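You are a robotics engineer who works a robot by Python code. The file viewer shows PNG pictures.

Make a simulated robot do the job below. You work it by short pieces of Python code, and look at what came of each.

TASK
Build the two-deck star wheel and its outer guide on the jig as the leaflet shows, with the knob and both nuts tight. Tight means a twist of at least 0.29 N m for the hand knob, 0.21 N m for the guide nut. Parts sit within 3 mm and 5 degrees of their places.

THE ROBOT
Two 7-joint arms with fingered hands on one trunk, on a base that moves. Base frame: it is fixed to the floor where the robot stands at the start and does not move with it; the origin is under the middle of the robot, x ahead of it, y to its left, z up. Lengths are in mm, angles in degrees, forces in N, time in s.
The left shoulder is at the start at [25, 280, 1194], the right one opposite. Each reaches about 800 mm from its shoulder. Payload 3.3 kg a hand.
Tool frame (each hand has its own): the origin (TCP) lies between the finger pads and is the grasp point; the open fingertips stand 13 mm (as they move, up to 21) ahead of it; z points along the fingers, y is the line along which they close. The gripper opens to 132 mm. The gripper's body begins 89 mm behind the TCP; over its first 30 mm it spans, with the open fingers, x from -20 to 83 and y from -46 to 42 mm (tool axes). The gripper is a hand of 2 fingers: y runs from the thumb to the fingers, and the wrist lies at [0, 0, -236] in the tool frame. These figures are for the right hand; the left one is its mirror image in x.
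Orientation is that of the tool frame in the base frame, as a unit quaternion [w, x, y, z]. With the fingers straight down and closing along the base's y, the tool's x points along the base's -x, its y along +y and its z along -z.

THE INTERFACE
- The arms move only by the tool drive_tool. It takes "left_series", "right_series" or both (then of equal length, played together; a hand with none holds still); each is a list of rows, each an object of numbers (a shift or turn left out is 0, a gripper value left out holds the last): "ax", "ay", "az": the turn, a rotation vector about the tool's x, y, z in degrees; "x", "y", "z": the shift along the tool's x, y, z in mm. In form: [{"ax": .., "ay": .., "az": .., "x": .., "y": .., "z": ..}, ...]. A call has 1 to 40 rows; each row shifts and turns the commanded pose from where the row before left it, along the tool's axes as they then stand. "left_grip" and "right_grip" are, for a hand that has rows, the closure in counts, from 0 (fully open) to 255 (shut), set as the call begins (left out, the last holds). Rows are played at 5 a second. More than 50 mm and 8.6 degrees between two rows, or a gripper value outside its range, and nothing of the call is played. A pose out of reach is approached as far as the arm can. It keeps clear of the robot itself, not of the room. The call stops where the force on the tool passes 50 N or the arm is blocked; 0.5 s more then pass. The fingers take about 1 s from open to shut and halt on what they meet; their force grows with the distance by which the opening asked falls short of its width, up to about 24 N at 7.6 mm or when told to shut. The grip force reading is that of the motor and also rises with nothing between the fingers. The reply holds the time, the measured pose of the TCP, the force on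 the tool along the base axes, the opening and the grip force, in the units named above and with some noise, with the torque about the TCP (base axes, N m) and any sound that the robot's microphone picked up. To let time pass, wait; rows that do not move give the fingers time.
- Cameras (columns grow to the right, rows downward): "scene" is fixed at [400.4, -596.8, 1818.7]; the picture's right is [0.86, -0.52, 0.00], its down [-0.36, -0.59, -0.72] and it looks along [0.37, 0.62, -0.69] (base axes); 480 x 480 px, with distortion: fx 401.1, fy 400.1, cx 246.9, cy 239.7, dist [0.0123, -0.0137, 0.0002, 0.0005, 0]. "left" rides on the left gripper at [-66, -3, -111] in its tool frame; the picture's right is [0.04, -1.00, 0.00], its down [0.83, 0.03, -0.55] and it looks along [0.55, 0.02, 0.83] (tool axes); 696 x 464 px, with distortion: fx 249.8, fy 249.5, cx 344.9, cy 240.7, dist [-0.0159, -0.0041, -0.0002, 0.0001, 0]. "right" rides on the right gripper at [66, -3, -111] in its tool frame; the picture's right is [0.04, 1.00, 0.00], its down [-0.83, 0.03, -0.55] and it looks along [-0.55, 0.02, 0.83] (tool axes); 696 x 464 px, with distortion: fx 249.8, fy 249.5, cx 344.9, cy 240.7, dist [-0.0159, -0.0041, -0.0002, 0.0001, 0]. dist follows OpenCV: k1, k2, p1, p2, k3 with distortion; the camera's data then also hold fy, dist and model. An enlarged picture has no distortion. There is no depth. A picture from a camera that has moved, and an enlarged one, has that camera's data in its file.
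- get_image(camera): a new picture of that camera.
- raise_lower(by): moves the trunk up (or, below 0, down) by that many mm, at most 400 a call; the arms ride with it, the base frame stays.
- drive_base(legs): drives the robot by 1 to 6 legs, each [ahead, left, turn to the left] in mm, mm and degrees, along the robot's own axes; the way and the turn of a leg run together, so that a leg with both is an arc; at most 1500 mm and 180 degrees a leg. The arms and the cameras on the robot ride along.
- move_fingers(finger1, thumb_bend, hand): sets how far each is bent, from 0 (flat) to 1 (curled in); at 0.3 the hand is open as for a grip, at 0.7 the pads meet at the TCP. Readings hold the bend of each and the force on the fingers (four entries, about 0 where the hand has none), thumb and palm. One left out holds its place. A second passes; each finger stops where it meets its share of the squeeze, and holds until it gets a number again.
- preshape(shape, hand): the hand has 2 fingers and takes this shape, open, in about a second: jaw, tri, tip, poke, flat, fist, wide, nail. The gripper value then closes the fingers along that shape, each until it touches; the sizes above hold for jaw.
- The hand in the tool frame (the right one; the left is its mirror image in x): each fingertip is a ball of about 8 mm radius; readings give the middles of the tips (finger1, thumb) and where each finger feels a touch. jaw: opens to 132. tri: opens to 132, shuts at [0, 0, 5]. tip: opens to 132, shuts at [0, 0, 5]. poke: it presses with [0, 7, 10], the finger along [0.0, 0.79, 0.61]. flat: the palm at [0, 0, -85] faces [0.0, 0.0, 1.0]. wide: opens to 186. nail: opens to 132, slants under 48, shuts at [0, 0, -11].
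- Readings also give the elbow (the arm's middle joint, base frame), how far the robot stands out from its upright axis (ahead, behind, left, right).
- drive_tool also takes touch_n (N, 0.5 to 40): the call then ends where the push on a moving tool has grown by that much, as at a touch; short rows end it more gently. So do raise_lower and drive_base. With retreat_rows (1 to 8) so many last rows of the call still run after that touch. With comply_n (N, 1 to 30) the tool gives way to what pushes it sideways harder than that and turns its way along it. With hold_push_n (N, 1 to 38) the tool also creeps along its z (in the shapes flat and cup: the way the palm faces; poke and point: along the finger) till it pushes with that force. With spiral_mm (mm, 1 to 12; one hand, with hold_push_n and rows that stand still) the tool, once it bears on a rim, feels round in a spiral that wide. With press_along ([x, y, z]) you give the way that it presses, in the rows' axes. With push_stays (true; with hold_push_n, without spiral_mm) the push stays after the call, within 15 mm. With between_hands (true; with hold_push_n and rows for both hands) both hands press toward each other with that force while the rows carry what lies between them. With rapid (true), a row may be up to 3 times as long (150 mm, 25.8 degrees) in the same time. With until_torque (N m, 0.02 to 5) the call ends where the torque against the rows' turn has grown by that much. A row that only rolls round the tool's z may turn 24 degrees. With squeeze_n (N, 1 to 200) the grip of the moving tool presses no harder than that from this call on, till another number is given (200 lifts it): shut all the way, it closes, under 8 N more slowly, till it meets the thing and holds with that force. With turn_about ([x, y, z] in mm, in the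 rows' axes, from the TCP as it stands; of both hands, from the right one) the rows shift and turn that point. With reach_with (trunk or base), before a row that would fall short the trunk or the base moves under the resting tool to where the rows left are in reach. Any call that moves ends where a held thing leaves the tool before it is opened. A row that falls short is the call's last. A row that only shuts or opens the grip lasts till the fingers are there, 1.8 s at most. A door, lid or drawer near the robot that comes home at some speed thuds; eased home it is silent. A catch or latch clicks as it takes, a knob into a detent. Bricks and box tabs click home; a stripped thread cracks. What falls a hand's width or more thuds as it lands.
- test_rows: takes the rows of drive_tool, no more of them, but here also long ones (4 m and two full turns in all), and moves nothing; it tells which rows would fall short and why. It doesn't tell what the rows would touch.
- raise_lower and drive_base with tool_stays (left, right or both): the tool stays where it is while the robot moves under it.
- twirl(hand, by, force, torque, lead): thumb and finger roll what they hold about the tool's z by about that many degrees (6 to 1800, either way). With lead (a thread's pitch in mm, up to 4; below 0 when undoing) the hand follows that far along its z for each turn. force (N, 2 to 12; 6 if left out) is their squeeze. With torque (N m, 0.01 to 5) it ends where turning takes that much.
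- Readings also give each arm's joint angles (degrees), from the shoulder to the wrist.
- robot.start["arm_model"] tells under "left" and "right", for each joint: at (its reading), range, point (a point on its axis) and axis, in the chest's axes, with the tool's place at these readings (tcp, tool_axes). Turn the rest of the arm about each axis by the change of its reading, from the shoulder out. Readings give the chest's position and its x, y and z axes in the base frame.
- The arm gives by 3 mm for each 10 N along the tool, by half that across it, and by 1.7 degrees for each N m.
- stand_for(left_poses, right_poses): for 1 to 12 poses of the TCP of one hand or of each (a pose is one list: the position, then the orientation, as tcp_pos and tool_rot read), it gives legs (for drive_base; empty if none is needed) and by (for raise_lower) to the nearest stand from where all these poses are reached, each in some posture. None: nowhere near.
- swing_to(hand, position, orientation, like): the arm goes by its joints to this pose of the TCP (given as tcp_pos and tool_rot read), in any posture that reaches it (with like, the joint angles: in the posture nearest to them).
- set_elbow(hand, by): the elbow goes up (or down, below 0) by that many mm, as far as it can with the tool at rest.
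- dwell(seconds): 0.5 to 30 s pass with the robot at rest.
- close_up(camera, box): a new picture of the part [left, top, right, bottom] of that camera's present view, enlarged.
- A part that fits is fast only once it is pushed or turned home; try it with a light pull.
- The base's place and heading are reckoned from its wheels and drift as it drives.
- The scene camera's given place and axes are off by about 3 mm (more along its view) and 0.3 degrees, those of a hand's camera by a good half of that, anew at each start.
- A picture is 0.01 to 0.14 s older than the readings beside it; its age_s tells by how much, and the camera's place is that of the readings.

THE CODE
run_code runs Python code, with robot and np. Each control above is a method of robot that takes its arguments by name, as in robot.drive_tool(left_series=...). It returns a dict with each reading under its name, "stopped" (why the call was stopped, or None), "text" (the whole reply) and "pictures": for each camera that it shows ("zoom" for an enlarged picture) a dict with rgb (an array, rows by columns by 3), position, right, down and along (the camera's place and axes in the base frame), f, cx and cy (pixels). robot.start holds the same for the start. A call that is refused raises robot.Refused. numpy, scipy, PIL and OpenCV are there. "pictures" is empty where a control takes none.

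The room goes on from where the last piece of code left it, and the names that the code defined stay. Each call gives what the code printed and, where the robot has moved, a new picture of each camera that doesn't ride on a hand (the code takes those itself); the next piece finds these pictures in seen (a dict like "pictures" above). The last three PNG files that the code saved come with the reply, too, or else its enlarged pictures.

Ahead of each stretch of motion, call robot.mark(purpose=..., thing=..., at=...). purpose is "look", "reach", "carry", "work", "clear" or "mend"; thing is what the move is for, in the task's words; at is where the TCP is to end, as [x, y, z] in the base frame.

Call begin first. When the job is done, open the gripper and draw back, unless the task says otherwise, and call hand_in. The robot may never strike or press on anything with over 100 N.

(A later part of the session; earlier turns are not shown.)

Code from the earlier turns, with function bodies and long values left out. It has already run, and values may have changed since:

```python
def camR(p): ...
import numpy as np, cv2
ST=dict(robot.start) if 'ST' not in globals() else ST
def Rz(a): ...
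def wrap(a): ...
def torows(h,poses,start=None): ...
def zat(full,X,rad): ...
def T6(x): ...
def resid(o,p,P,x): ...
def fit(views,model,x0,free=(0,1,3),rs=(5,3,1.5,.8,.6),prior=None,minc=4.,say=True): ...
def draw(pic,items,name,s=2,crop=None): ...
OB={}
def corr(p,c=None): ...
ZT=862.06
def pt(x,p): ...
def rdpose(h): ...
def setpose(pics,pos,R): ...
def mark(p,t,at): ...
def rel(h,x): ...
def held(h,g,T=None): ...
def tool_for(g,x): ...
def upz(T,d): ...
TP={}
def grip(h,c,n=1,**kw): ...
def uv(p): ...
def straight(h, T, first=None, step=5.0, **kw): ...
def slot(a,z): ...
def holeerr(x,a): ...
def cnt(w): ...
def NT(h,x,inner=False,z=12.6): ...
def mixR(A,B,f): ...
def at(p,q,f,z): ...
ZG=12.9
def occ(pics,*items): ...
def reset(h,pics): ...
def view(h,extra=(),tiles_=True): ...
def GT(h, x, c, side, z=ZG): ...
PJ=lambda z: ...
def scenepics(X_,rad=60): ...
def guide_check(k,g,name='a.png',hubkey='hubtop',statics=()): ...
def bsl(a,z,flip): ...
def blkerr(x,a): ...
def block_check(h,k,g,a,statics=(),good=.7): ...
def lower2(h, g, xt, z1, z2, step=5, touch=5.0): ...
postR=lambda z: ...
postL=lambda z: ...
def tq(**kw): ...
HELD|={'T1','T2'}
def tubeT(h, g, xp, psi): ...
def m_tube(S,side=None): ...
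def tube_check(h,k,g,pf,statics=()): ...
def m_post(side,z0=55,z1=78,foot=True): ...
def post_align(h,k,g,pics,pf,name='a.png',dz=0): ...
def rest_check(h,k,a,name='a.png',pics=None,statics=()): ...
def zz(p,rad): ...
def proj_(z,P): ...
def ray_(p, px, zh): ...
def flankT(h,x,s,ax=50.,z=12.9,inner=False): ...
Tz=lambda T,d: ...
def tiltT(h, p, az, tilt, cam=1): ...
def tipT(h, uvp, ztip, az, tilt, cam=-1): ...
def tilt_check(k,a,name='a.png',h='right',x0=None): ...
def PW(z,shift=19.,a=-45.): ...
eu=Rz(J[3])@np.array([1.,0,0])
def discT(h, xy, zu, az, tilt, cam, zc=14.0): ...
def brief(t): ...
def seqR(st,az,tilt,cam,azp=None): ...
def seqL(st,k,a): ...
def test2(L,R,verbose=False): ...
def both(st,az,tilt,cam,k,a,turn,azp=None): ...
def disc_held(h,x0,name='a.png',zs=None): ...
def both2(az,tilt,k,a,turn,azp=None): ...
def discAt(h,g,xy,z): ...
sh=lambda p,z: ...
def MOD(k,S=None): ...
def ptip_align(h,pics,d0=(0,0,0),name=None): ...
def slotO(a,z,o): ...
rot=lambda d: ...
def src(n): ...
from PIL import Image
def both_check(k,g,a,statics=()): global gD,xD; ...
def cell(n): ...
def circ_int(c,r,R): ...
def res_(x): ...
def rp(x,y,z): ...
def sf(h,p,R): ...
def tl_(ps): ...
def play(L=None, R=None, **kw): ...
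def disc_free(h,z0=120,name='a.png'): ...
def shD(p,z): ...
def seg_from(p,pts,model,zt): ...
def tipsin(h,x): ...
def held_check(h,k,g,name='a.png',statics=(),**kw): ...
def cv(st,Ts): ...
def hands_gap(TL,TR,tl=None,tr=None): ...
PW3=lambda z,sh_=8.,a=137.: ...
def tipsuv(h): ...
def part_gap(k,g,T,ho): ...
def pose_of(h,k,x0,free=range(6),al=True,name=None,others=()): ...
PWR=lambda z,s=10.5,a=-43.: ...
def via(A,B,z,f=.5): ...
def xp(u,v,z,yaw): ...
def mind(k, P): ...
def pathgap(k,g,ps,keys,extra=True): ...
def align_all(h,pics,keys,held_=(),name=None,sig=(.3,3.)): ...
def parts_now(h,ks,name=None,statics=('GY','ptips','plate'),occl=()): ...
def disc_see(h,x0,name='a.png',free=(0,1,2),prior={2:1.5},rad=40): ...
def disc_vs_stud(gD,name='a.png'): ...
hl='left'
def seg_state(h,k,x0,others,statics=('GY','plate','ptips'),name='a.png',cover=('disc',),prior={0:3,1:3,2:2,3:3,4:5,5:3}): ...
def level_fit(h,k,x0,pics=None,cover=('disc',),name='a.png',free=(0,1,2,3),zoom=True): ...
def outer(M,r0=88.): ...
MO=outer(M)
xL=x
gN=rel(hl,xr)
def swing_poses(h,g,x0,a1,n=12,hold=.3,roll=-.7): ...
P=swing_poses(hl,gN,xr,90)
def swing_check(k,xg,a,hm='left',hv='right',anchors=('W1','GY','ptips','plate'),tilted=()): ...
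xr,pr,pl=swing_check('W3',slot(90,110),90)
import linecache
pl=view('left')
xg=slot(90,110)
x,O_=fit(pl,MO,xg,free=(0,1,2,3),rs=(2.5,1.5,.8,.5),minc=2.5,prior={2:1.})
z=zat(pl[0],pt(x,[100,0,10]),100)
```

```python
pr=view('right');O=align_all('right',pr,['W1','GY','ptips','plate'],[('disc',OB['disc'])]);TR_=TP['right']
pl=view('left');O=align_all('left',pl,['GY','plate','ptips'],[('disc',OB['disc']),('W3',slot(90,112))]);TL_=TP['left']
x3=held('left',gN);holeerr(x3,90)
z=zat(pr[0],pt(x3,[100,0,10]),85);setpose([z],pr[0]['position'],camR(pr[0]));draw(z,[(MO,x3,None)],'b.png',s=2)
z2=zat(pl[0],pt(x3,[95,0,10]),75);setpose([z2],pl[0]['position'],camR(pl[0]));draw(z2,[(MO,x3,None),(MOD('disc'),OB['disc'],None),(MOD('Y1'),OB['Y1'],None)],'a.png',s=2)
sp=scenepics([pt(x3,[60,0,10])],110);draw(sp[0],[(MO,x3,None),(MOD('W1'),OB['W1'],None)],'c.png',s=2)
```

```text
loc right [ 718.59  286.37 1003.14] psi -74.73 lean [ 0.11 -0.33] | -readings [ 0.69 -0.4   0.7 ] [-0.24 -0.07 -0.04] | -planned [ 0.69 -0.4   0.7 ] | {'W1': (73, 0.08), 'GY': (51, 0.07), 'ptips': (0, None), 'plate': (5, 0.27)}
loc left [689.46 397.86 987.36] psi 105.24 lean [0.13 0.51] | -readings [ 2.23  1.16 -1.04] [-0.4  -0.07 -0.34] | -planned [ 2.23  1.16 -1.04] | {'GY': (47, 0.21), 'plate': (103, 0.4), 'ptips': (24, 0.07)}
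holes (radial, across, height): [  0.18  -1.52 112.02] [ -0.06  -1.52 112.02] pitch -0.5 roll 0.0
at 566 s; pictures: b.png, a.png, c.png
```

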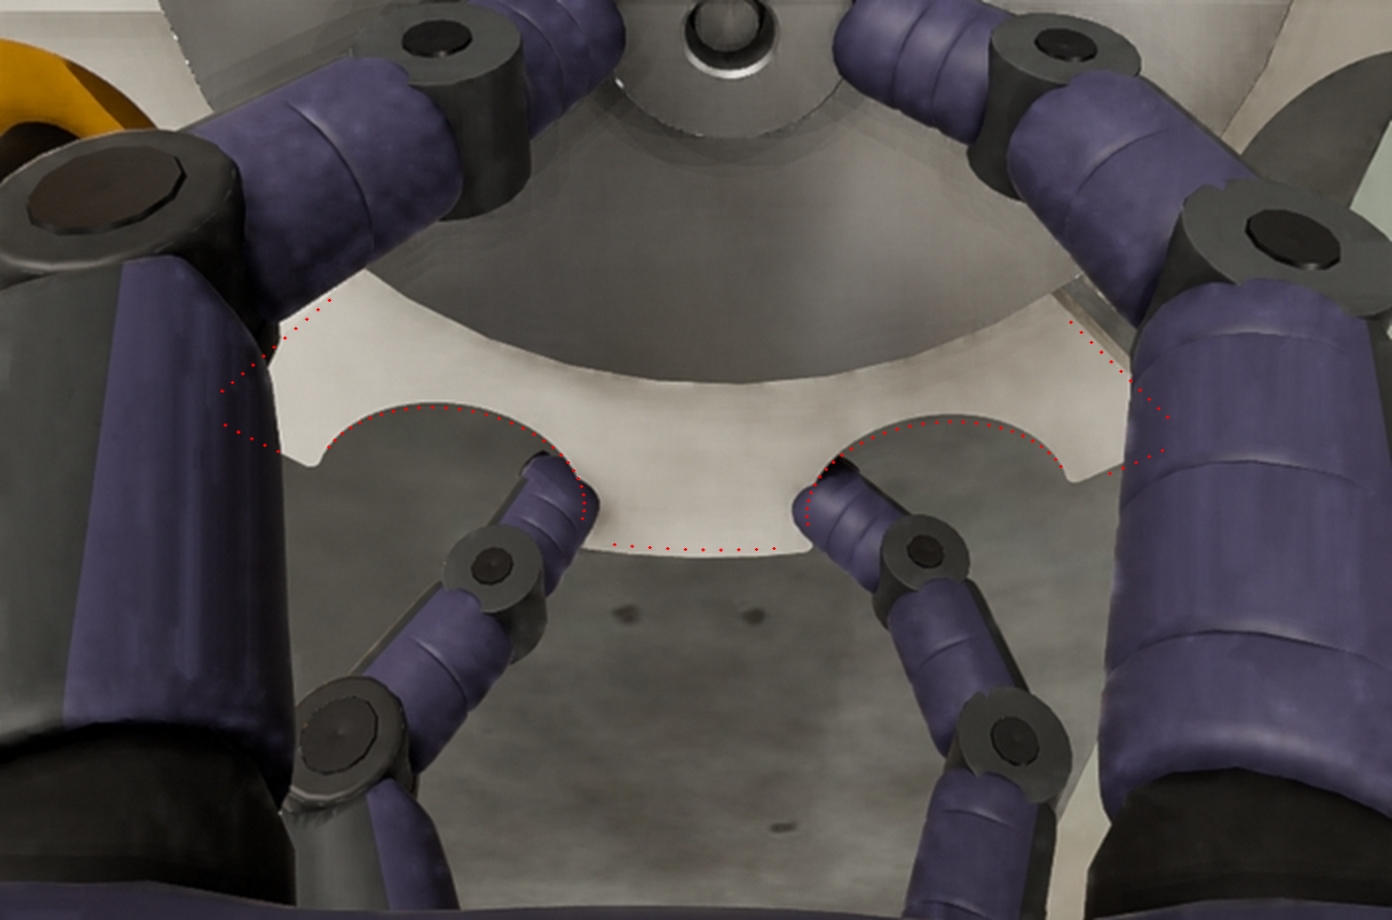

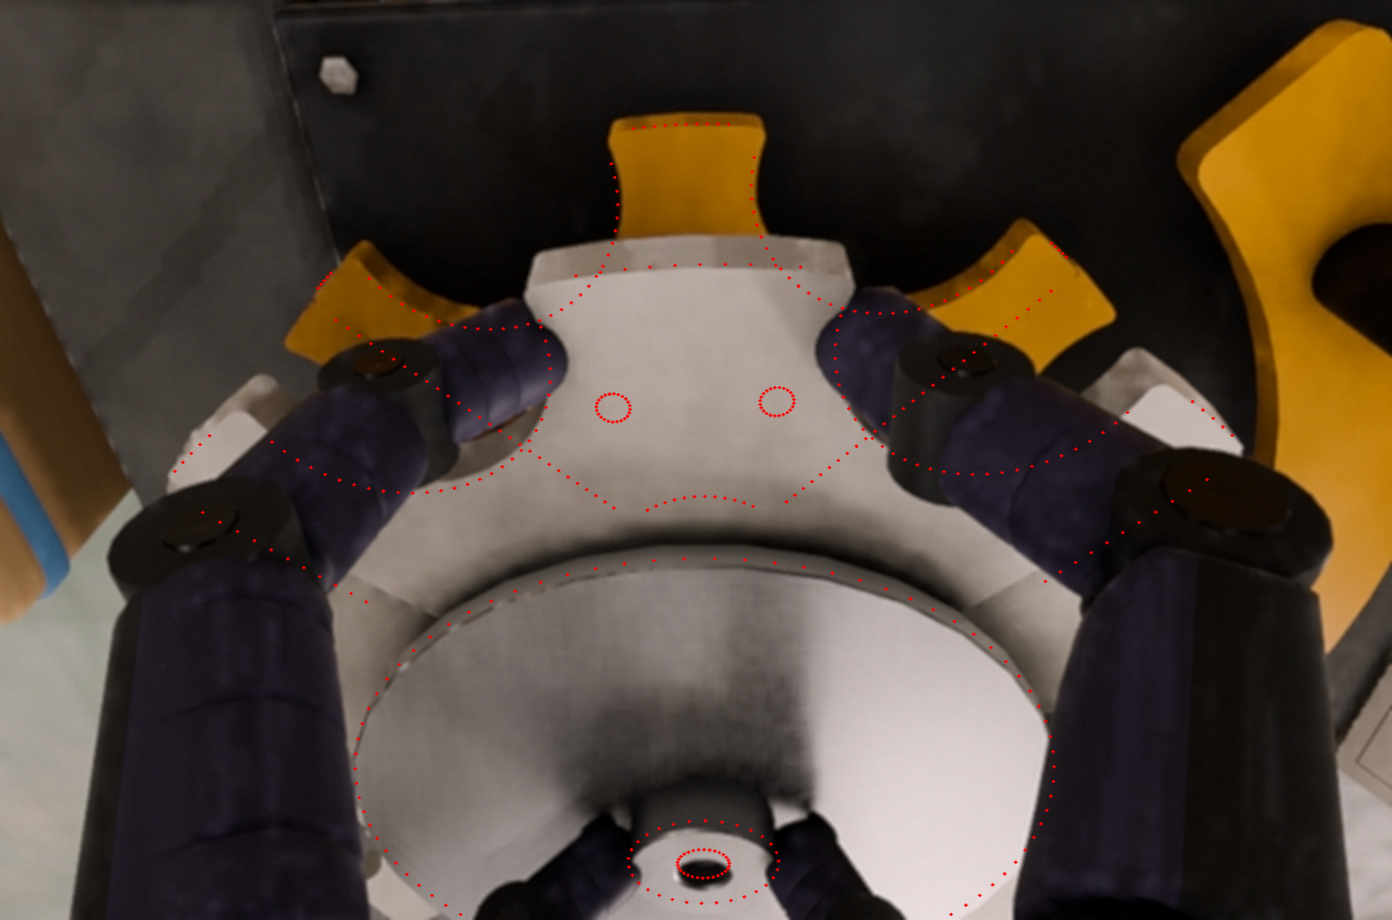

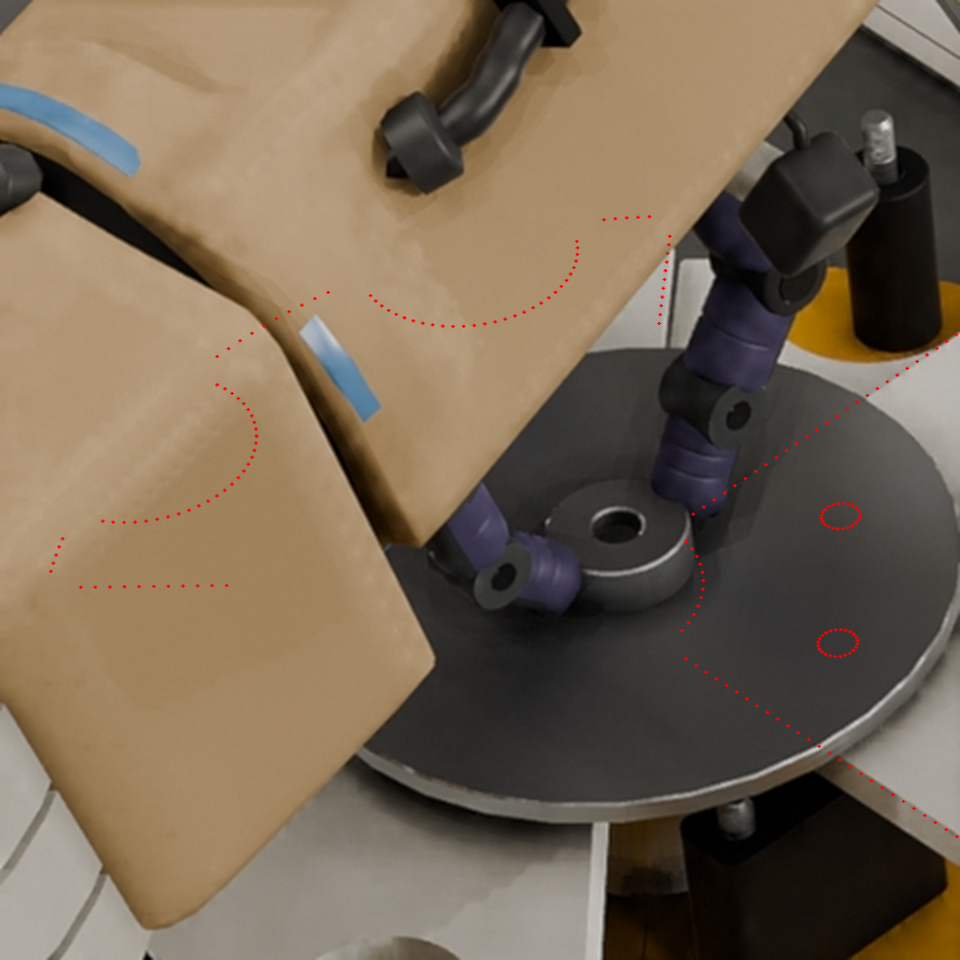

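```python
occ([z],('disc',OB['disc']));occ([z2],('disc',OB['disc']))
x0=x3.copy();x0[4]=-4;R_,t_=T6(x3);pn=pt(x3,[114.5,0,5]);x0[:3]+=pn-pt(x0,[114.5,0,5])
for pics_ in([z],[z,z2]):
    x,O_=fit(pics_,MO,x0,free=(0,1,2,3,4),rs=(2,1.2,.8,.5),minc=2.5,prior={2:3.});holeerr(x,90);print('neck z',pt(x,[114.5,0,0])[2]-ZT)
draw(z,[(MO,x,O_[0])],'b.png',s=2);draw(z2,[(MO,x,O_[1])],'a.png',s=2)
```

```text
fit [719.87 287.98 964.69 105.65  -5.19   0.01] n 79/102 inl 74 med 0.039
holes (radial, across, height): [  1.13  -1.96 107.91] [  1.16  -1.96 107.9 ] pitch -5.2 roll 0.0
neck z 112.9923069955463
fit [719.87 287.98 964.69 105.65  -5.19   0.01] n 79/102 inl 74 med 0.039
holes (radial, across, height): [  1.13  -1.96 107.91] [  1.16  -1.96 107.9 ] pitch -5.2 roll 0.0
neck z 112.9923069955463
Traceback (most recent call last):
  File "code300", line 5, in <module>
    draw(z,[(MO,x,O_[0])],'b.png',s=2);draw(z2,[(MO,x,O_[1])],'a.png',s=2)
                                                      ~~^^^
IndexError: list index out of range
at 566 s; pictures: b.png
```

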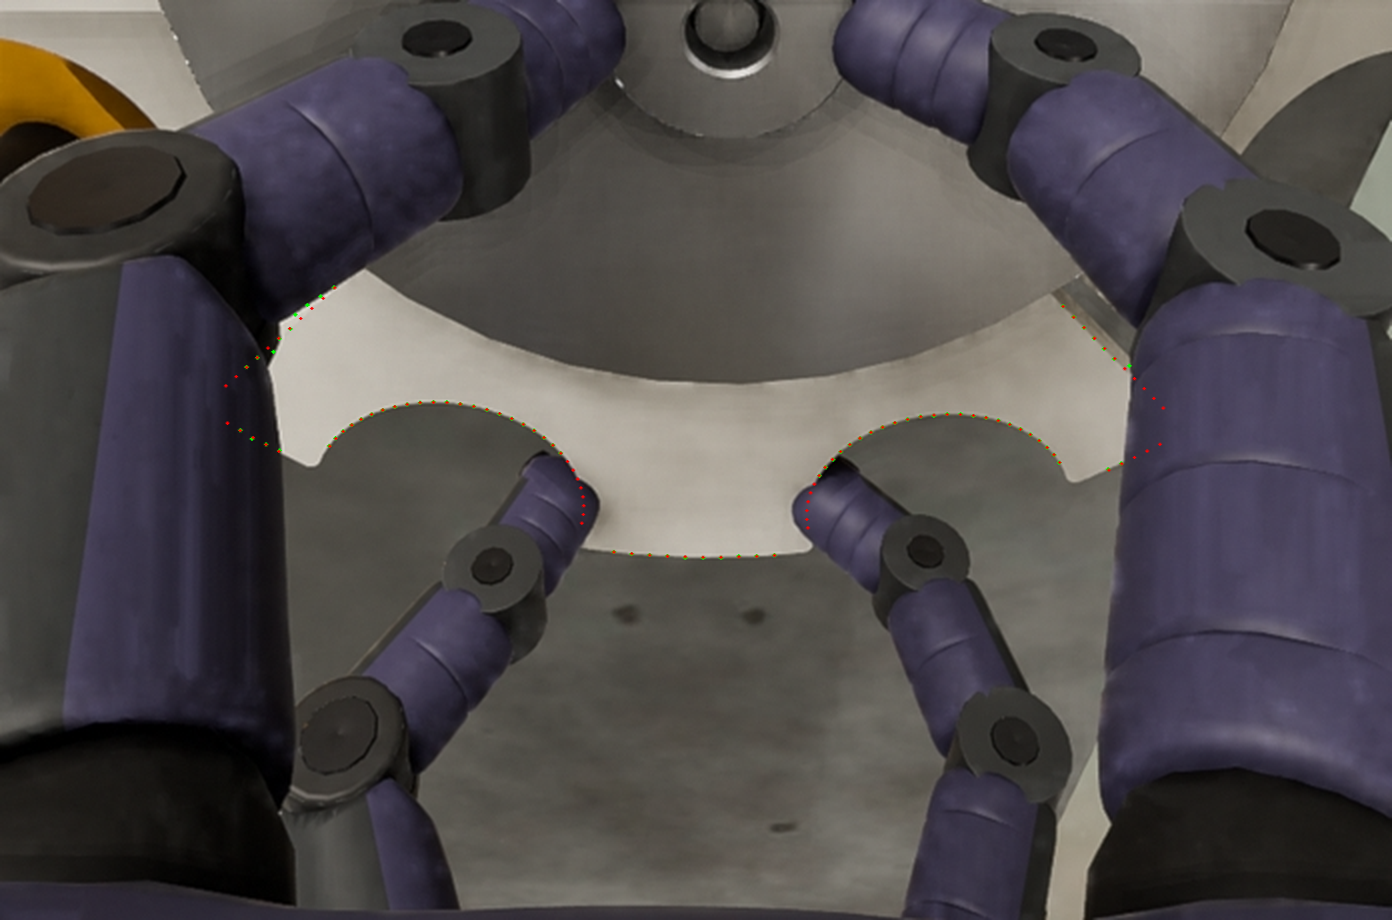

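```python
hl='left';hr='right'
TP[hl]=rdpose(hl);p0=TP[hl][0].copy()
mark('carry','white segment',p0-[0,0,12.6])
r=straight(hl,(p0-[0,0,12.6]-0.4*eu if len(eu)==3 else p0-[0,0,12.6]-0.4*np.r_[eu,0],TP[hl][1]),step=3.2,touch_n=6.)
def seg_check(a,zg,hv='right',anchors=('W1','GY','ptips','plate'),pitch=0.,name='b.png',cover=('disc',)):
    pr=view(hv);O=align_all(hv,pr,list(anchors),[(c,OB[c]) for c in cover]);x0=slot(a,zg);x0[4]=pitch
    z=zat(pr[0],pt(x0,[100,0,10]),85);setpose([z],pr[0]['position'],camR(pr[0]));occ([z],*[(c,OB[c]) for c in cover]);best=None
    for dp in(0,-3,3,-6,6):
        x1=x0.copy();x1[4]+=dp;x1[:3]+=pt(x0,[114.5,0,5])-pt(x1,[114.5,0,5])
        x,O_=fit([z],MO,x1,free=(0,1,2,3,4),rs=(3,2,1.2,.8,.5),minc=2.5,prior={2:3.},say=False);n=(np.abs(resid(O_[0],corr(z),MO[0],x))<.12).sum()
        if best is None or n>best[0]:best=(n,x,O_[0])
    n,x,O_=best;print('inl',n);holeerr(x,a);print('neck z %.1f'%(pt(x,[114.5,0,0])[2]-ZT));draw(z,[(MO,x,O_)],name,s=2);return x,pr
x3,pr=seg_check(90,100)
pl=view(hl);Image.fromarray(pl[0]['rgb']).resize((1392,928),Image.BICUBIC).save('a.png')
```

```text
t 567.2 stopped: None
left [685.94 396.86 973.8 ] psi 105.6 F [-0.1, -0.2, 0.5] T [0.0, -0.02, 0.0] w 38.7 gf 24.5 tips [[-0.1, 26.1, 5.2], [0.7, -26.7, 4.0]] ff [23.4, 23.4] q [108, -2, -123, 100, -55, 12, 11]
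  > left_touch: [[-0.7, 22.5, 4.9], [-0.2, -22.1, 3.7]]
  > right_touch: [[1.4, 18.6, 5.0], [-0.9, -12.6, 4.5]]
  > left joints allow a turn about the tool's z of: [160.0, -170.0]
  > stops so far: 1, the hardest at 53 N
loc right [ 718.6   286.43 1002.99] psi -74.72 lean [ 0.14 -0.32] | -readings [ 0.7  -0.43  0.55] [-0.23 -0.09 -0.04] | -planned [ 0.7  -0.43  0.55] | {'W1': (73, 0.05), 'GY': (51, 0.09), 'ptips': (0, None), 'plate': (4, 0.57)}
inl 62
holes (radial, across, height): [-0.18 -1.07 99.72] [-0.12 -1.07 99.72] pitch -0.0 roll 0.0
neck z 99.7
at 567 s; pictures: scene, b.png, a.png
```

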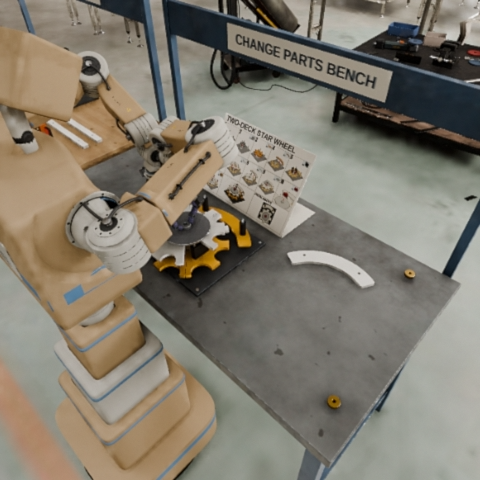

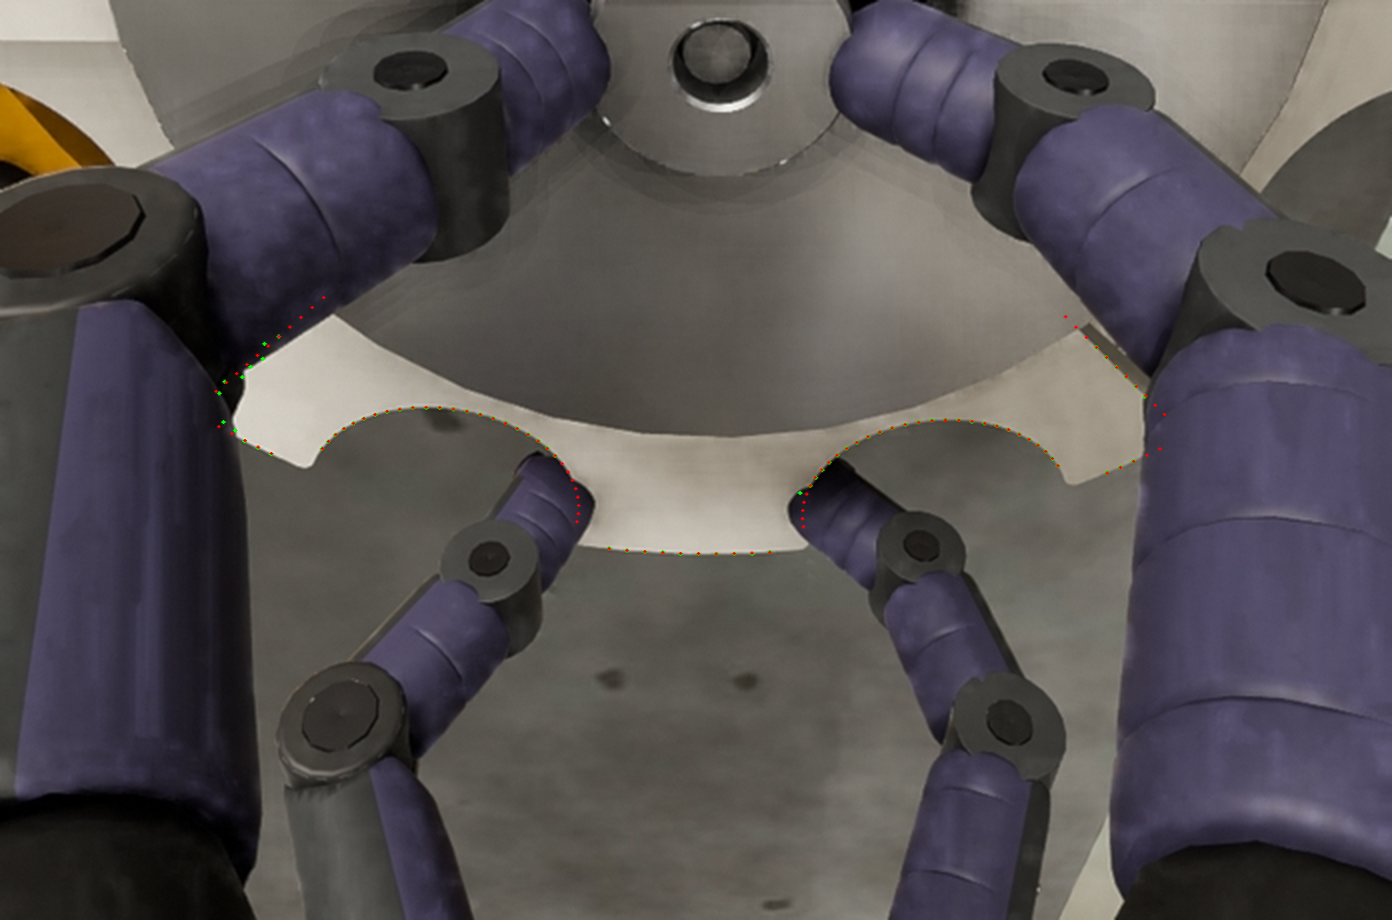

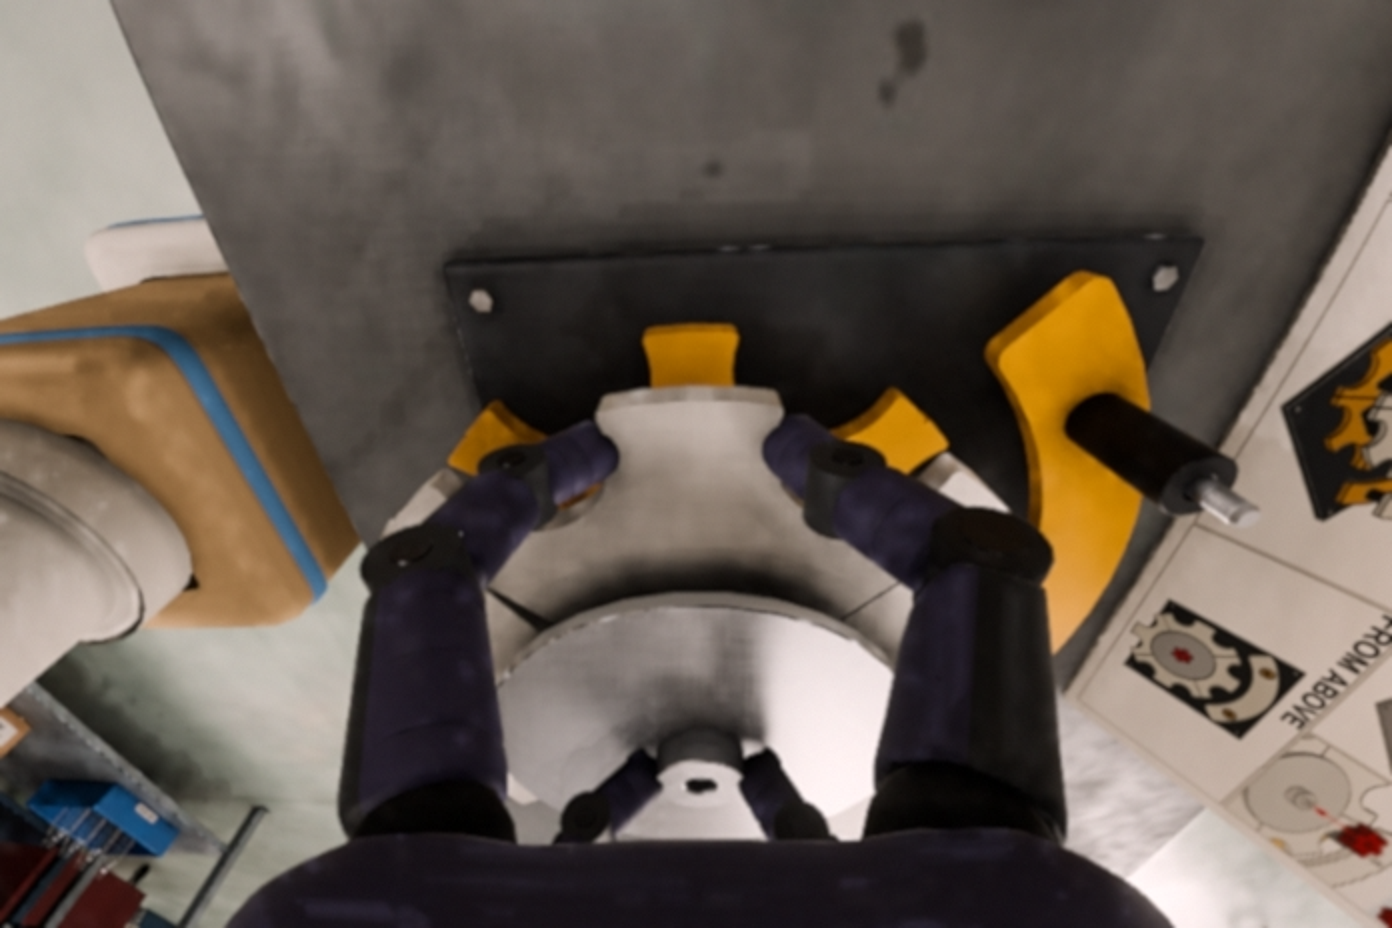

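```python
OB['W3']=slot(90,100)
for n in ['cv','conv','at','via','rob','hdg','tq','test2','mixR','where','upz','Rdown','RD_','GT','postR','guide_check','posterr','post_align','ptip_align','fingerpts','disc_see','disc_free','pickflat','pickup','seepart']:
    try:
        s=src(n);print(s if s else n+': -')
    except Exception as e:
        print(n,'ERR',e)
print(ST['left_joints'] if 'left_joints' in ST else list(ST.keys()))
```

```text
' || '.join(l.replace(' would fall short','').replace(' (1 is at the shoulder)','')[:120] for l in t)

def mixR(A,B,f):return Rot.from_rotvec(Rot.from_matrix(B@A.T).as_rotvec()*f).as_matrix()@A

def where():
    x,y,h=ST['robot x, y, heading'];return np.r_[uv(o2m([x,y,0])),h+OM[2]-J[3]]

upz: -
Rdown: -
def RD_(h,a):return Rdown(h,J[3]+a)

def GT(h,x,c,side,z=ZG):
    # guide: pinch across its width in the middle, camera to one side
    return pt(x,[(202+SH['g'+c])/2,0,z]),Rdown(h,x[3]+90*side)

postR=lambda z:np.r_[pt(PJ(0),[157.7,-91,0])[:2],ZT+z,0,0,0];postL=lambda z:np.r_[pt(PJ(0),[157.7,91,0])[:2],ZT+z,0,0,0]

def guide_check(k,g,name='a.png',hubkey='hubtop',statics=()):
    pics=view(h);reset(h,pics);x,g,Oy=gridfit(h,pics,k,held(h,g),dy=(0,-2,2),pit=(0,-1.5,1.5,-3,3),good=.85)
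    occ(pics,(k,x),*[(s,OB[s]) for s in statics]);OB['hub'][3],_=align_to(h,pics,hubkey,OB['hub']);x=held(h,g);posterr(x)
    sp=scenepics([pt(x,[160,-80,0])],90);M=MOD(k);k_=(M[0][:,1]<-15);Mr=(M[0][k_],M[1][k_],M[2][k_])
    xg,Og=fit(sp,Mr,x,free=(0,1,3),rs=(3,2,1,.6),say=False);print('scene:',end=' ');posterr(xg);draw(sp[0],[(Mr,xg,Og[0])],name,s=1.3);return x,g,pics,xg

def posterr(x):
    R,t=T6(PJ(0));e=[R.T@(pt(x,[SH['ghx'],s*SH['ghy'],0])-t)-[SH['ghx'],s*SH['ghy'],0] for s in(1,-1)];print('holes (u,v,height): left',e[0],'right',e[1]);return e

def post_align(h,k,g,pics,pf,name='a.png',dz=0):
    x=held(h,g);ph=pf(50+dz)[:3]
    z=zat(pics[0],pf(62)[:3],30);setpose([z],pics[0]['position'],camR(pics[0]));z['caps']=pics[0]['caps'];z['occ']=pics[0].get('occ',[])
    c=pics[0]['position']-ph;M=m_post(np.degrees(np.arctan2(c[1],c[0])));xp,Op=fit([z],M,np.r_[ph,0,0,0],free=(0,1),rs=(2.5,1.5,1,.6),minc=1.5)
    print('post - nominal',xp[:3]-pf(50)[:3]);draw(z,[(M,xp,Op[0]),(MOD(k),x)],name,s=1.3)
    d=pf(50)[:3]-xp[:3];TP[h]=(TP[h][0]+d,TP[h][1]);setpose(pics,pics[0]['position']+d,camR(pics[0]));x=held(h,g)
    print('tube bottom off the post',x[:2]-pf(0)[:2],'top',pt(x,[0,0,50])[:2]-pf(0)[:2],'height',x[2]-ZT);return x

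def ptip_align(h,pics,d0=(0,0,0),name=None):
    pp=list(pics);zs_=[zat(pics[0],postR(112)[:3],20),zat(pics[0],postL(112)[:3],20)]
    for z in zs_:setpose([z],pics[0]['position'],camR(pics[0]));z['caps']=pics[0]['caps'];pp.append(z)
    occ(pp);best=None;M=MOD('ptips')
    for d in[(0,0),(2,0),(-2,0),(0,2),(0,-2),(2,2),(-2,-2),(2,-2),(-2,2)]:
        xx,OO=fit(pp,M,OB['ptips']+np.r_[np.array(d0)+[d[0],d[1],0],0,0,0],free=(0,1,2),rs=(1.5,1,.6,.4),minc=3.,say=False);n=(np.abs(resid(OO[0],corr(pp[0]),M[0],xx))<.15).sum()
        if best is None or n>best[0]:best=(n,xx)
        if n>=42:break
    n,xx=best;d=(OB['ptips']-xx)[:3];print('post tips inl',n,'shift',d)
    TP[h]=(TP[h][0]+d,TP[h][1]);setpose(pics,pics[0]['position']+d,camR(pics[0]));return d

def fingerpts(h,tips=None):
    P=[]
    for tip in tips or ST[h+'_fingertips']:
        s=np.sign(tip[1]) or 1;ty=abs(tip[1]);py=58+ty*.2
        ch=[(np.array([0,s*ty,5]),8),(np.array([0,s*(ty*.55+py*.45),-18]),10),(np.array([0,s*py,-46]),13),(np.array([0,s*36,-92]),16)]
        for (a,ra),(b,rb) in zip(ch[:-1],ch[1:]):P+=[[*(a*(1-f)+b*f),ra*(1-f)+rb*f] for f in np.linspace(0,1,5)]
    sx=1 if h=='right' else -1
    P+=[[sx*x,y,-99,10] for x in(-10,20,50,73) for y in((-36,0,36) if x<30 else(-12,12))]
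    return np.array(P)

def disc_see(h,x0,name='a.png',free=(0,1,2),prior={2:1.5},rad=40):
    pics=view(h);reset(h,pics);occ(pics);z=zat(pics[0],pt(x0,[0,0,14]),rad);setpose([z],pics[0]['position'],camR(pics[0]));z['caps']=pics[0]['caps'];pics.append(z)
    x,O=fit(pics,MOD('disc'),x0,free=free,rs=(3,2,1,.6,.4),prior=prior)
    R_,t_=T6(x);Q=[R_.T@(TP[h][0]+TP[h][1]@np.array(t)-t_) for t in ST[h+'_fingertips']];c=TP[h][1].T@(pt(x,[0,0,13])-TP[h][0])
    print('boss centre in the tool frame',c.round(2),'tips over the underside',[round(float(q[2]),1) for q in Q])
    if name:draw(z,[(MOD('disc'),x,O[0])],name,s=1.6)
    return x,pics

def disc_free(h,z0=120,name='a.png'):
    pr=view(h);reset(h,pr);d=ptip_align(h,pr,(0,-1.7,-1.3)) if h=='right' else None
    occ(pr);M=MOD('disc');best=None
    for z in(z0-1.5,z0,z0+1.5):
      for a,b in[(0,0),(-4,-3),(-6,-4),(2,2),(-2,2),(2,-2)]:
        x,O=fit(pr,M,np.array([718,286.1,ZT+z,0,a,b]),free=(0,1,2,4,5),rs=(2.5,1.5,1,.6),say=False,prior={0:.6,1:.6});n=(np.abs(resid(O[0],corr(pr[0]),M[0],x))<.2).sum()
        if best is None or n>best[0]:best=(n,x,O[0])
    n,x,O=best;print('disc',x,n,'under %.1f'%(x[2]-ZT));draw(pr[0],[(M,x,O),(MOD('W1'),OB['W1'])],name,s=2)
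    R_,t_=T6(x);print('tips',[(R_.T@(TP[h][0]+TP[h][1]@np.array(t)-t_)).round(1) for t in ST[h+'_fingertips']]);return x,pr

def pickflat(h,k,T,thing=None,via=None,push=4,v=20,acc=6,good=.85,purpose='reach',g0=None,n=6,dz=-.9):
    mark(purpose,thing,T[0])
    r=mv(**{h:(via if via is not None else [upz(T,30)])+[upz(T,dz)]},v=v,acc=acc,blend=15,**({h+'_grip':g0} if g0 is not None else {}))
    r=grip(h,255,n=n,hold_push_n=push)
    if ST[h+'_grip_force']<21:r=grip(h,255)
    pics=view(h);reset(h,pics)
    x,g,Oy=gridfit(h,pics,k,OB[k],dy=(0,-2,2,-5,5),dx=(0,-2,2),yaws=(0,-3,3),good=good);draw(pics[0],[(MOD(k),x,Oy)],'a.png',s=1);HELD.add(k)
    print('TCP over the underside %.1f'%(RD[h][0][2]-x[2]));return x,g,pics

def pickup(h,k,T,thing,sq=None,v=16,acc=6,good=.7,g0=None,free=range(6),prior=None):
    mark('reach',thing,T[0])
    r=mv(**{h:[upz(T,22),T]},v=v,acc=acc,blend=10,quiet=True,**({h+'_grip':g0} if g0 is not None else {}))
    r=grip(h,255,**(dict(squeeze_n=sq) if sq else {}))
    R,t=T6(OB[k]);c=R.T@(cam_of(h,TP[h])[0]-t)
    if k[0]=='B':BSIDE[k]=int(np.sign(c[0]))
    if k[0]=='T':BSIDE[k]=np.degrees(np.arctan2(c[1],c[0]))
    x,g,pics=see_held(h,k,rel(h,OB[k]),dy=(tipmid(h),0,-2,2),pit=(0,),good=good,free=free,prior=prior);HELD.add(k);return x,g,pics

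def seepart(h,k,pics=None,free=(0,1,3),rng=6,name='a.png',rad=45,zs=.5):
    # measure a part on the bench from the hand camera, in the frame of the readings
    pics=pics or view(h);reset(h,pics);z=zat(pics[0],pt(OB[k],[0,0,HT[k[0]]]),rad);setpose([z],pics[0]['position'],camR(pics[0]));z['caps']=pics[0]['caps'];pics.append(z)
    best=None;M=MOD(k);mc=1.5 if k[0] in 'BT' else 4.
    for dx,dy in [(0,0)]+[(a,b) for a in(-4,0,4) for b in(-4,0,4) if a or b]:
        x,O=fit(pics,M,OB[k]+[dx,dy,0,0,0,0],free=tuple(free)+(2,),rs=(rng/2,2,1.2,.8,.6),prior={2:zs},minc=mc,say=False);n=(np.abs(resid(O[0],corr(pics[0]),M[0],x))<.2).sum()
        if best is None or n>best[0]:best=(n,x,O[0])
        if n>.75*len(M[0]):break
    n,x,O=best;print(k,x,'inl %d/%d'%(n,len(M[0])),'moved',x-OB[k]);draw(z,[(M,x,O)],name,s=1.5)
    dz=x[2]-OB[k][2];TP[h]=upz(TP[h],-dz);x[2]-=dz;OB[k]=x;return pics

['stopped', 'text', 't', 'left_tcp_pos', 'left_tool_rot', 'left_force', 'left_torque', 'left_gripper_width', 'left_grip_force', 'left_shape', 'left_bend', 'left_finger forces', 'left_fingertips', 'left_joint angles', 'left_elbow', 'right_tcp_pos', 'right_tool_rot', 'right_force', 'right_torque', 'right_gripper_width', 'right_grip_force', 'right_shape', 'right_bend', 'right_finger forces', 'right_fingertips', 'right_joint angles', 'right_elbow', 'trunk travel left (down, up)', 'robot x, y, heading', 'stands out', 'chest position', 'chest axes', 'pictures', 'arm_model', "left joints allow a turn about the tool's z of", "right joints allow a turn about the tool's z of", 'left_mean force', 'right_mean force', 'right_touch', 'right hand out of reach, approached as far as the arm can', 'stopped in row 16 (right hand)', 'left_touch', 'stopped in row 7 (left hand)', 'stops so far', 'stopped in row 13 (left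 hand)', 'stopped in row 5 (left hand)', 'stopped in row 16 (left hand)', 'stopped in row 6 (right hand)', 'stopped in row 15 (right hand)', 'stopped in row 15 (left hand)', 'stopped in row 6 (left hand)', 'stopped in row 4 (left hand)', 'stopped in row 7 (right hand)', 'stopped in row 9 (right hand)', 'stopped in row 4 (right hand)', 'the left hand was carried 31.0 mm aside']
at 567 s; pictures: none, as the robot has not moved
```

```python
import re
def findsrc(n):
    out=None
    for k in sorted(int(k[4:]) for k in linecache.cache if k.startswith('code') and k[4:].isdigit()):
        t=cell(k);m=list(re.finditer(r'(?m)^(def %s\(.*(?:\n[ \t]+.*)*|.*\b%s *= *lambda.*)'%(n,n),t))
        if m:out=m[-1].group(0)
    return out
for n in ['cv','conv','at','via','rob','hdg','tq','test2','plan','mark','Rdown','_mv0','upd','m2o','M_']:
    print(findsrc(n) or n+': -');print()
```

```text
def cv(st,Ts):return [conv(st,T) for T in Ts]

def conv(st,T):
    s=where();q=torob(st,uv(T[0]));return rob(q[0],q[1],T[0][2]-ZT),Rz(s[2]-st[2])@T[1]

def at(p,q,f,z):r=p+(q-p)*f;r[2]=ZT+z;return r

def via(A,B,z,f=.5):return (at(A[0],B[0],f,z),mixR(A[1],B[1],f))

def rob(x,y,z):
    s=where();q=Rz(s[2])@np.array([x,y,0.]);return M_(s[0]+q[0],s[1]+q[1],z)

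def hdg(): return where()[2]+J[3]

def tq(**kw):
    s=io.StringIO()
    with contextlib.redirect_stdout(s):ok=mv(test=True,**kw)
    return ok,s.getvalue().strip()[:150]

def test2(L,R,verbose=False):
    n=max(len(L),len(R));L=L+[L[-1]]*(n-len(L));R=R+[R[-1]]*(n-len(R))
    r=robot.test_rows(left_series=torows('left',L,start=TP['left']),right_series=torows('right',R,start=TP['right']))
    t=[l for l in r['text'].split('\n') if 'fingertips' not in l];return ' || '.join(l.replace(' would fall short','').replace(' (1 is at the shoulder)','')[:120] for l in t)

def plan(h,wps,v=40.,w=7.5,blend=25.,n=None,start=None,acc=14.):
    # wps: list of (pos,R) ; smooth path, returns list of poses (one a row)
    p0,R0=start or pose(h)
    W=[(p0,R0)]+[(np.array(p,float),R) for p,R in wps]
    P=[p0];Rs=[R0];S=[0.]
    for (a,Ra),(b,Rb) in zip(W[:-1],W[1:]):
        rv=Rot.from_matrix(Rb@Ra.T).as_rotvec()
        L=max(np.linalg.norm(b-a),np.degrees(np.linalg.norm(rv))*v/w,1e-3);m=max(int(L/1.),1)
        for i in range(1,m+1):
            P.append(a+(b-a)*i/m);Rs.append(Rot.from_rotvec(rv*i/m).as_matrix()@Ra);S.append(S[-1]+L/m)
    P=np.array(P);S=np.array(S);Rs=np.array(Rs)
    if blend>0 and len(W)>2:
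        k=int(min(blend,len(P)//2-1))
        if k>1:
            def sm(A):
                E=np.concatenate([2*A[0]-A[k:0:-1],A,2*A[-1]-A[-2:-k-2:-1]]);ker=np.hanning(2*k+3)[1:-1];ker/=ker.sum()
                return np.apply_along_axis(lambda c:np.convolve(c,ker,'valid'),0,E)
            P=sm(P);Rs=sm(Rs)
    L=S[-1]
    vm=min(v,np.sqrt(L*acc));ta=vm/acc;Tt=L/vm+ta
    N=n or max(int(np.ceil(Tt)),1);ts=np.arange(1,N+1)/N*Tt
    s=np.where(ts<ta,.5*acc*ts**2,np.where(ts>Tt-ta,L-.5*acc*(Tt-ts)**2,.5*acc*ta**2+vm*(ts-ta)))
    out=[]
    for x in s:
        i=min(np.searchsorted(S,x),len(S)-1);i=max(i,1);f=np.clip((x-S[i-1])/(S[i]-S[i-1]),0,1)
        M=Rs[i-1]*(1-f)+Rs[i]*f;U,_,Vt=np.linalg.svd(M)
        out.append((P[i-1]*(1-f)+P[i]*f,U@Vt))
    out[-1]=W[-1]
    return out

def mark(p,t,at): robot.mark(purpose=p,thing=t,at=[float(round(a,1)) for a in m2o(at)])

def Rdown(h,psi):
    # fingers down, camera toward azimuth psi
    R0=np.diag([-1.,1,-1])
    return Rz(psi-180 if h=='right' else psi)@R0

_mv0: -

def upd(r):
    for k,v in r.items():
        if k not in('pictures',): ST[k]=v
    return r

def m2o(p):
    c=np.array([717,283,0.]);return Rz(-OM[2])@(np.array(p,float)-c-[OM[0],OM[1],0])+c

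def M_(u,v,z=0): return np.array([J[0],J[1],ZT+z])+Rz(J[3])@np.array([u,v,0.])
at 567 s; pictures: none, as the robot has not moved
```

```python
E2=(-360,-190,45)
TP[hl]=rdpose(hl);TP[hr]=rdpose(hr)
def back(T,d,up=0):return T[0]-T[1][:,2]*d+[0,0,up],T[1]
def tst(h,Ts):
    r=robot.test_rows(**{h+'_series':torows(h,Ts,start=TP[h])});t=[l for l in r['text'].split('\n') if 'fingertips' not in l];return ' || '.join(l[:150] for l in t)
for cam in(1,-1):
  for tilt in((40,50,58,66) if cam==1 else(35,42)):
    for az in(110,130,150):
        G=discT(hl,OB['posts'],120,az,tilt,cam);Ts=cv(E2,[back(G,50,30),G,upz(G,-11)]);U=upz(TP[hl],70)
        res=[]
        for sg in((1,-1) if cam==1 else (0,)):
            mid=[] if sg==0 else[(at(U[0],Ts[0][0],.5,200),Rz(90*sg)@U[1])]
            res.append(tst(hl,[U]+mid+Ts)[:70])
        print(cam,tilt,az,res)
Image.fromarray(seen['scene']['rgb']).save('a.png')
```

```text
1 40 110 ['left hand would fall short: row 2, 3, 4, 5 (row 2: the arm would meet ', 'left hand would fall short: row 2, 3, 4, 5 (row 2: the arm would meet ']
1 40 130 ['left hand would fall short: row 2, 3, 4, 5 (row 2: the arm would meet ', 'left hand would fall short: row 2, 3, 4, 5 (row 2: the arm would meet ']
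1 40 150 ['left hand would fall short: row 2, 3, 4, 5 (row 2: the arm would meet ', 'left hand would fall short: row 2, 3, 4, 5 (row 2: the arm would meet ']
1 50 110 ['left hand would fall short: row 2, 3, 4, 5 (row 2: the arm would meet ', 'left hand would fall short: row 2, 3, 4, 5 (row 2: the arm would meet ']
1 50 130 ['left hand would fall short: row 2, 3, 4, 5 (row 2: the arm would meet ', 'left hand would fall short: row 2, 3, 4, 5 (row 2: the arm would meet ']
1 50 150 ['left hand would fall short: row 2, 3, 4, 5 (row 2: the arm would meet ', 'left hand would fall short: row 2, 3, 4, 5 (row 2: the arm would meet ']
1 58 110 ['left hand would fall short: row 2, 3, 4, 5 (row 2: the arm would meet ', 'left hand would fall short: row 2, 3, 4, 5 (row 2: the arm would meet ']
1 58 130 ['left hand would fall short: row 2, 3, 4, 5 (row 2: the arm would meet ', 'left hand would fall short: row 2, 3, 4, 5 (row 2: the arm would meet ']
1 58 150 ['left hand would fall short: row 2, 3, 4, 5 (row 2: the arm would meet ', 'left hand would fall short: row 2, 3, 4, 5 (row 2: the arm would meet ']
1 66 110 ['left hand would fall short: row 2, 3, 4, 5 (row 2: the arm would meet ', 'left hand would fall short: row 2, 3, 4, 5 (row 2: the arm would meet ']
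1 66 130 ['left hand would fall short: row 2, 3, 4, 5 (row 2: the arm would meet ', 'left hand would fall short: row 2, 3, 4, 5 (row 2: the arm would meet ']
1 66 150 ['left hand would fall short: row 2, 3, 4, 5 (row 2: the arm would meet ', 'left hand would fall short: row 2, 3, 4, 5 (row 2: the arm would meet ']
-1 35 110 ['every row is in reach']
-1 35 130 ['left hand would fall short: row 2, 3, 4 (row 2: the arm would meet the']
-1 35 150 ['left hand would fall short: row 2, 3, 4 (row 2: the arm would meet the']
-1 42 110 ['every row is in reach']
-1 42 130 ['every row is in reach']
-1 42 150 ['left hand would fall short: row 2, 3, 4 (row 2: the arm would meet the']
at 567 s; pictures: scene, a.png
```

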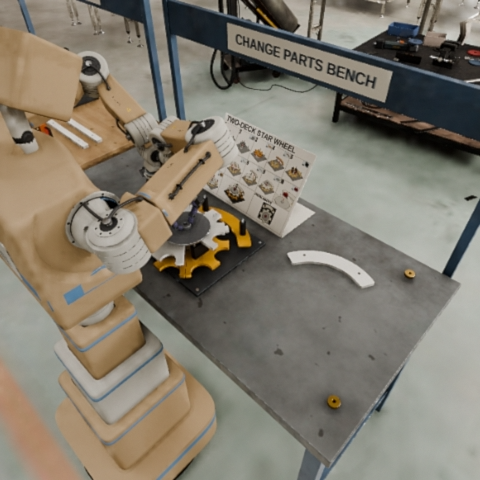

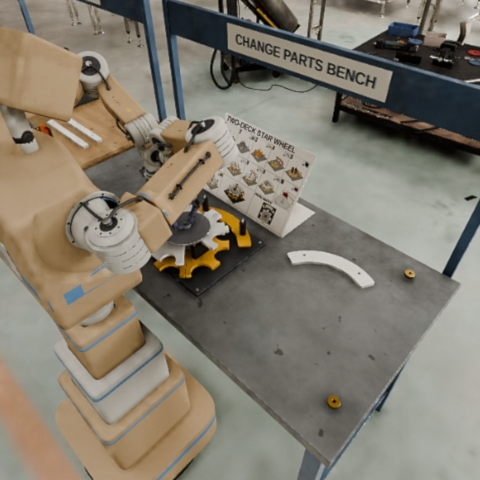

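```python
NW=NT(hr,OB['W1'],z=13.1);NW=(pt(OB['W1'],[114.5,0,13.1]),NW[1]);Ne=(pt(slot(-90,100),[114.5,0,13.1]),NT(hr,slot(-90,100))[1])
UR=upz(TP[hr],60);UL=upz(TP[hl],80);Rr=cv(E2,[upz(NW,60),NW,Ne])
print('right:',tst(hr,[UR]+Rr))
for cam in(1,-1):
  for tilt in((45,55,66) if cam==1 else(35,42,50)):
    for az in(110,130,150):
        G=discT(hl,OB['posts'],120,az,tilt,cam);Ts=cv(E2,[back(G,50,30),G,upz(G,-11)])
        res=[]
        for sg in((1,-1) if cam==1 else (0,)):
            mid=[UL] if sg==0 else[(UL[0]+[0,0,10],mixR(Rz(90*sg)@UL[1],Ts[0][1],.25))]
            res.append(test2([UL]+mid+Ts,[UR,Rr[0],Rr[0],Rr[1],Rr[2]])[:100])
        print(cam,tilt,az,'gap %.0f'%min(hands_gap(G,NW),hands_gap(G,Ne)),res)
Image.fromarray(seen['scene']['rgb']).save('a.png')
```

```text
right: every row is in reach
1 45 110 gap 75 ['every row is in reach', 'left hand: row 4, 5 (row 4: joint 3, 7 at its end; short by 37.0 mm and 0.0 degrees; another posture']
1 45 130 gap 76 ['every row is in reach', 'every row is in reach']
1 45 150 gap 52 ['every row is in reach', 'every row is in reach']
1 55 110 gap 75 ['every row is in reach', 'every row is in reach']
1 55 130 gap 79 ['every row is in reach', 'every row is in reach']
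1 55 150 gap 55 ['every row is in reach', 'every row is in reach']
1 66 110 gap 75 ['every row is in reach', 'every row is in reach']
1 66 130 gap 81 ['every row is in reach', 'left hand: row 3, 4, 5 (row 3: joint 3, 7 at its end; short by 14.0 mm and 9.0 degrees; another post']
1 66 150 gap 58 ['every row is in reach', 'left hand: row 3, 4, 5 (row 3: joint 3, 7 at its end; short by 11.0 mm and 6.0 degrees; another post']
-1 35 110 gap 74 ['every row is in reach']
-1 35 130 gap 71 ['every row is in reach']
-1 35 150 gap 48 ['every row is in reach']
-1 42 110 gap 75 ['every row is in reach']
-1 42 130 gap 74 ['every row is in reach']
-1 42 150 gap 51 ['every row is in reach']
-1 50 110 gap 75 ['every row is in reach']
-1 50 130 gap 78 ['every row is in reach']
-1 50 150 gap 54 ['every row is in reach']
at 567 s; pictures: scene, a.png
```

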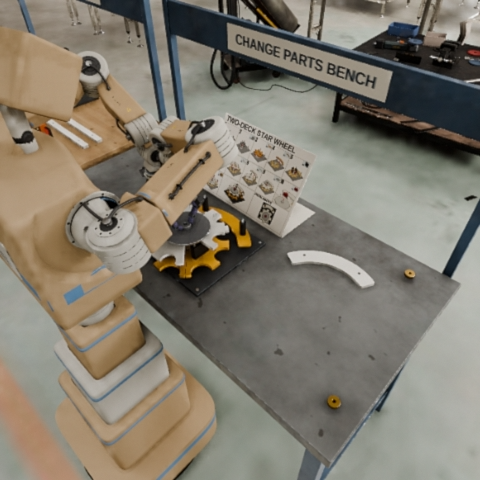

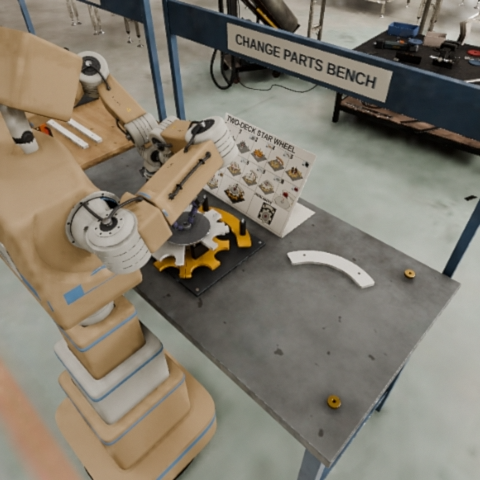

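```python
G=discT(hl,OB['posts'],120,122,50,1);Ts=cv(E2,[back(G,50,30),G,upz(G,-11)])
GP=GT(hr,OB['GW'],'W',-1);GQ=GT(hr,PJ(100),'W',-1)
print(ZG,test2([UL,(UL[0]+[0,0,10],mixR(Rz(90)@UL[1],Ts[0][1],.25))]+Ts,[UR,Rr[0],Rr[0],Rr[1],Rr[2]]+cv(E2,[upz(Ne,50),upz(GP,60),GP,upz(GP,140),upz(GQ,30),GQ])))
mark('carry','clamp disc',TP[hr][0]-[0,0,2.3])
r=play([TP[hl]]*3,[upz(TP[hr],-1.2),upz(TP[hr],-2.3),upz(TP[hr],-2.3)])
mark('clear','white segment',TP[hl][0])
r=grip(hl,cnt(58),n=2);HELD.discard('W3')
pl=view(hl);Image.fromarray(pl[0]['rgb']).resize((1392,928),Image.BICUBIC).save('a.png');print(ST['right_mean force'])
```

```text
12.9 every row is in reach
t 568.2 stopped: None
left [685.94 396.86 973.9 ] psi 105.6 F [0.2, 0.1, 0.0] T [-0.02, 0.04, -0.02] w 38.7 gf 24.0 tips [[-0.1, 26.1, 5.2], [0.7, -26.7, 4.0]] ff [23.6, 23.3] q [108, -2, -123, 100, -55, 12, 11]
right [ 718.19  286.64 1000.6 ] psi -74.6 F [0.0, 2.3, -1.2] T [-0.01, -0.03, -0.02] w 26.9 gf 23.8 tips [[0.5, 22.9, 5.6], [-0.6, -18.8, 4.6]] ff [21.6, 21.6] q [103, -6, -109, 90, -70, 12, 6]
  > left_touch: [[0.0, 22.0, 4.9], [-0.2, -22.0, 4.6]]
  > right_touch: [[1.5, 17.9, 5.3], [-1.0, -13.5, 3.7]]
  > left joints allow a turn about the tool's z of: [160.0, -170.0]
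  > right joints allow a turn about the tool's z of: [170.0, -170.0]
  > stops so far: 1, the hardest at 53 N
t 569.5 stopped: None
left [685.94 396.96 974.  ] psi 105.4 F [0.1, -0.8, 0.7] T [-0.01, 0.0, -0.03] w 58.2 gf 0.0 tips [[0.4, 36.7, 4.6], [0.2, -38.4, 3.3]] ff [0.0, 0.0] q [108, -2, -123, 100, -55, 12, 11]
  > left_mean force: [-0.15, -0.01, -0.21]
  > right_mean force: [0.16, 1.39, -1.44]
  > right_touch: [[1.7, 17.9, 4.4], [-1.9, -12.9, 4.0]]
  > left joints allow a turn about the tool's z of: [160.0, -170.0]
  > stops so far: 1, the hardest at 53 N
[0.16, 1.39, -1.44]
at 570 s; pictures: scene, a.png
```

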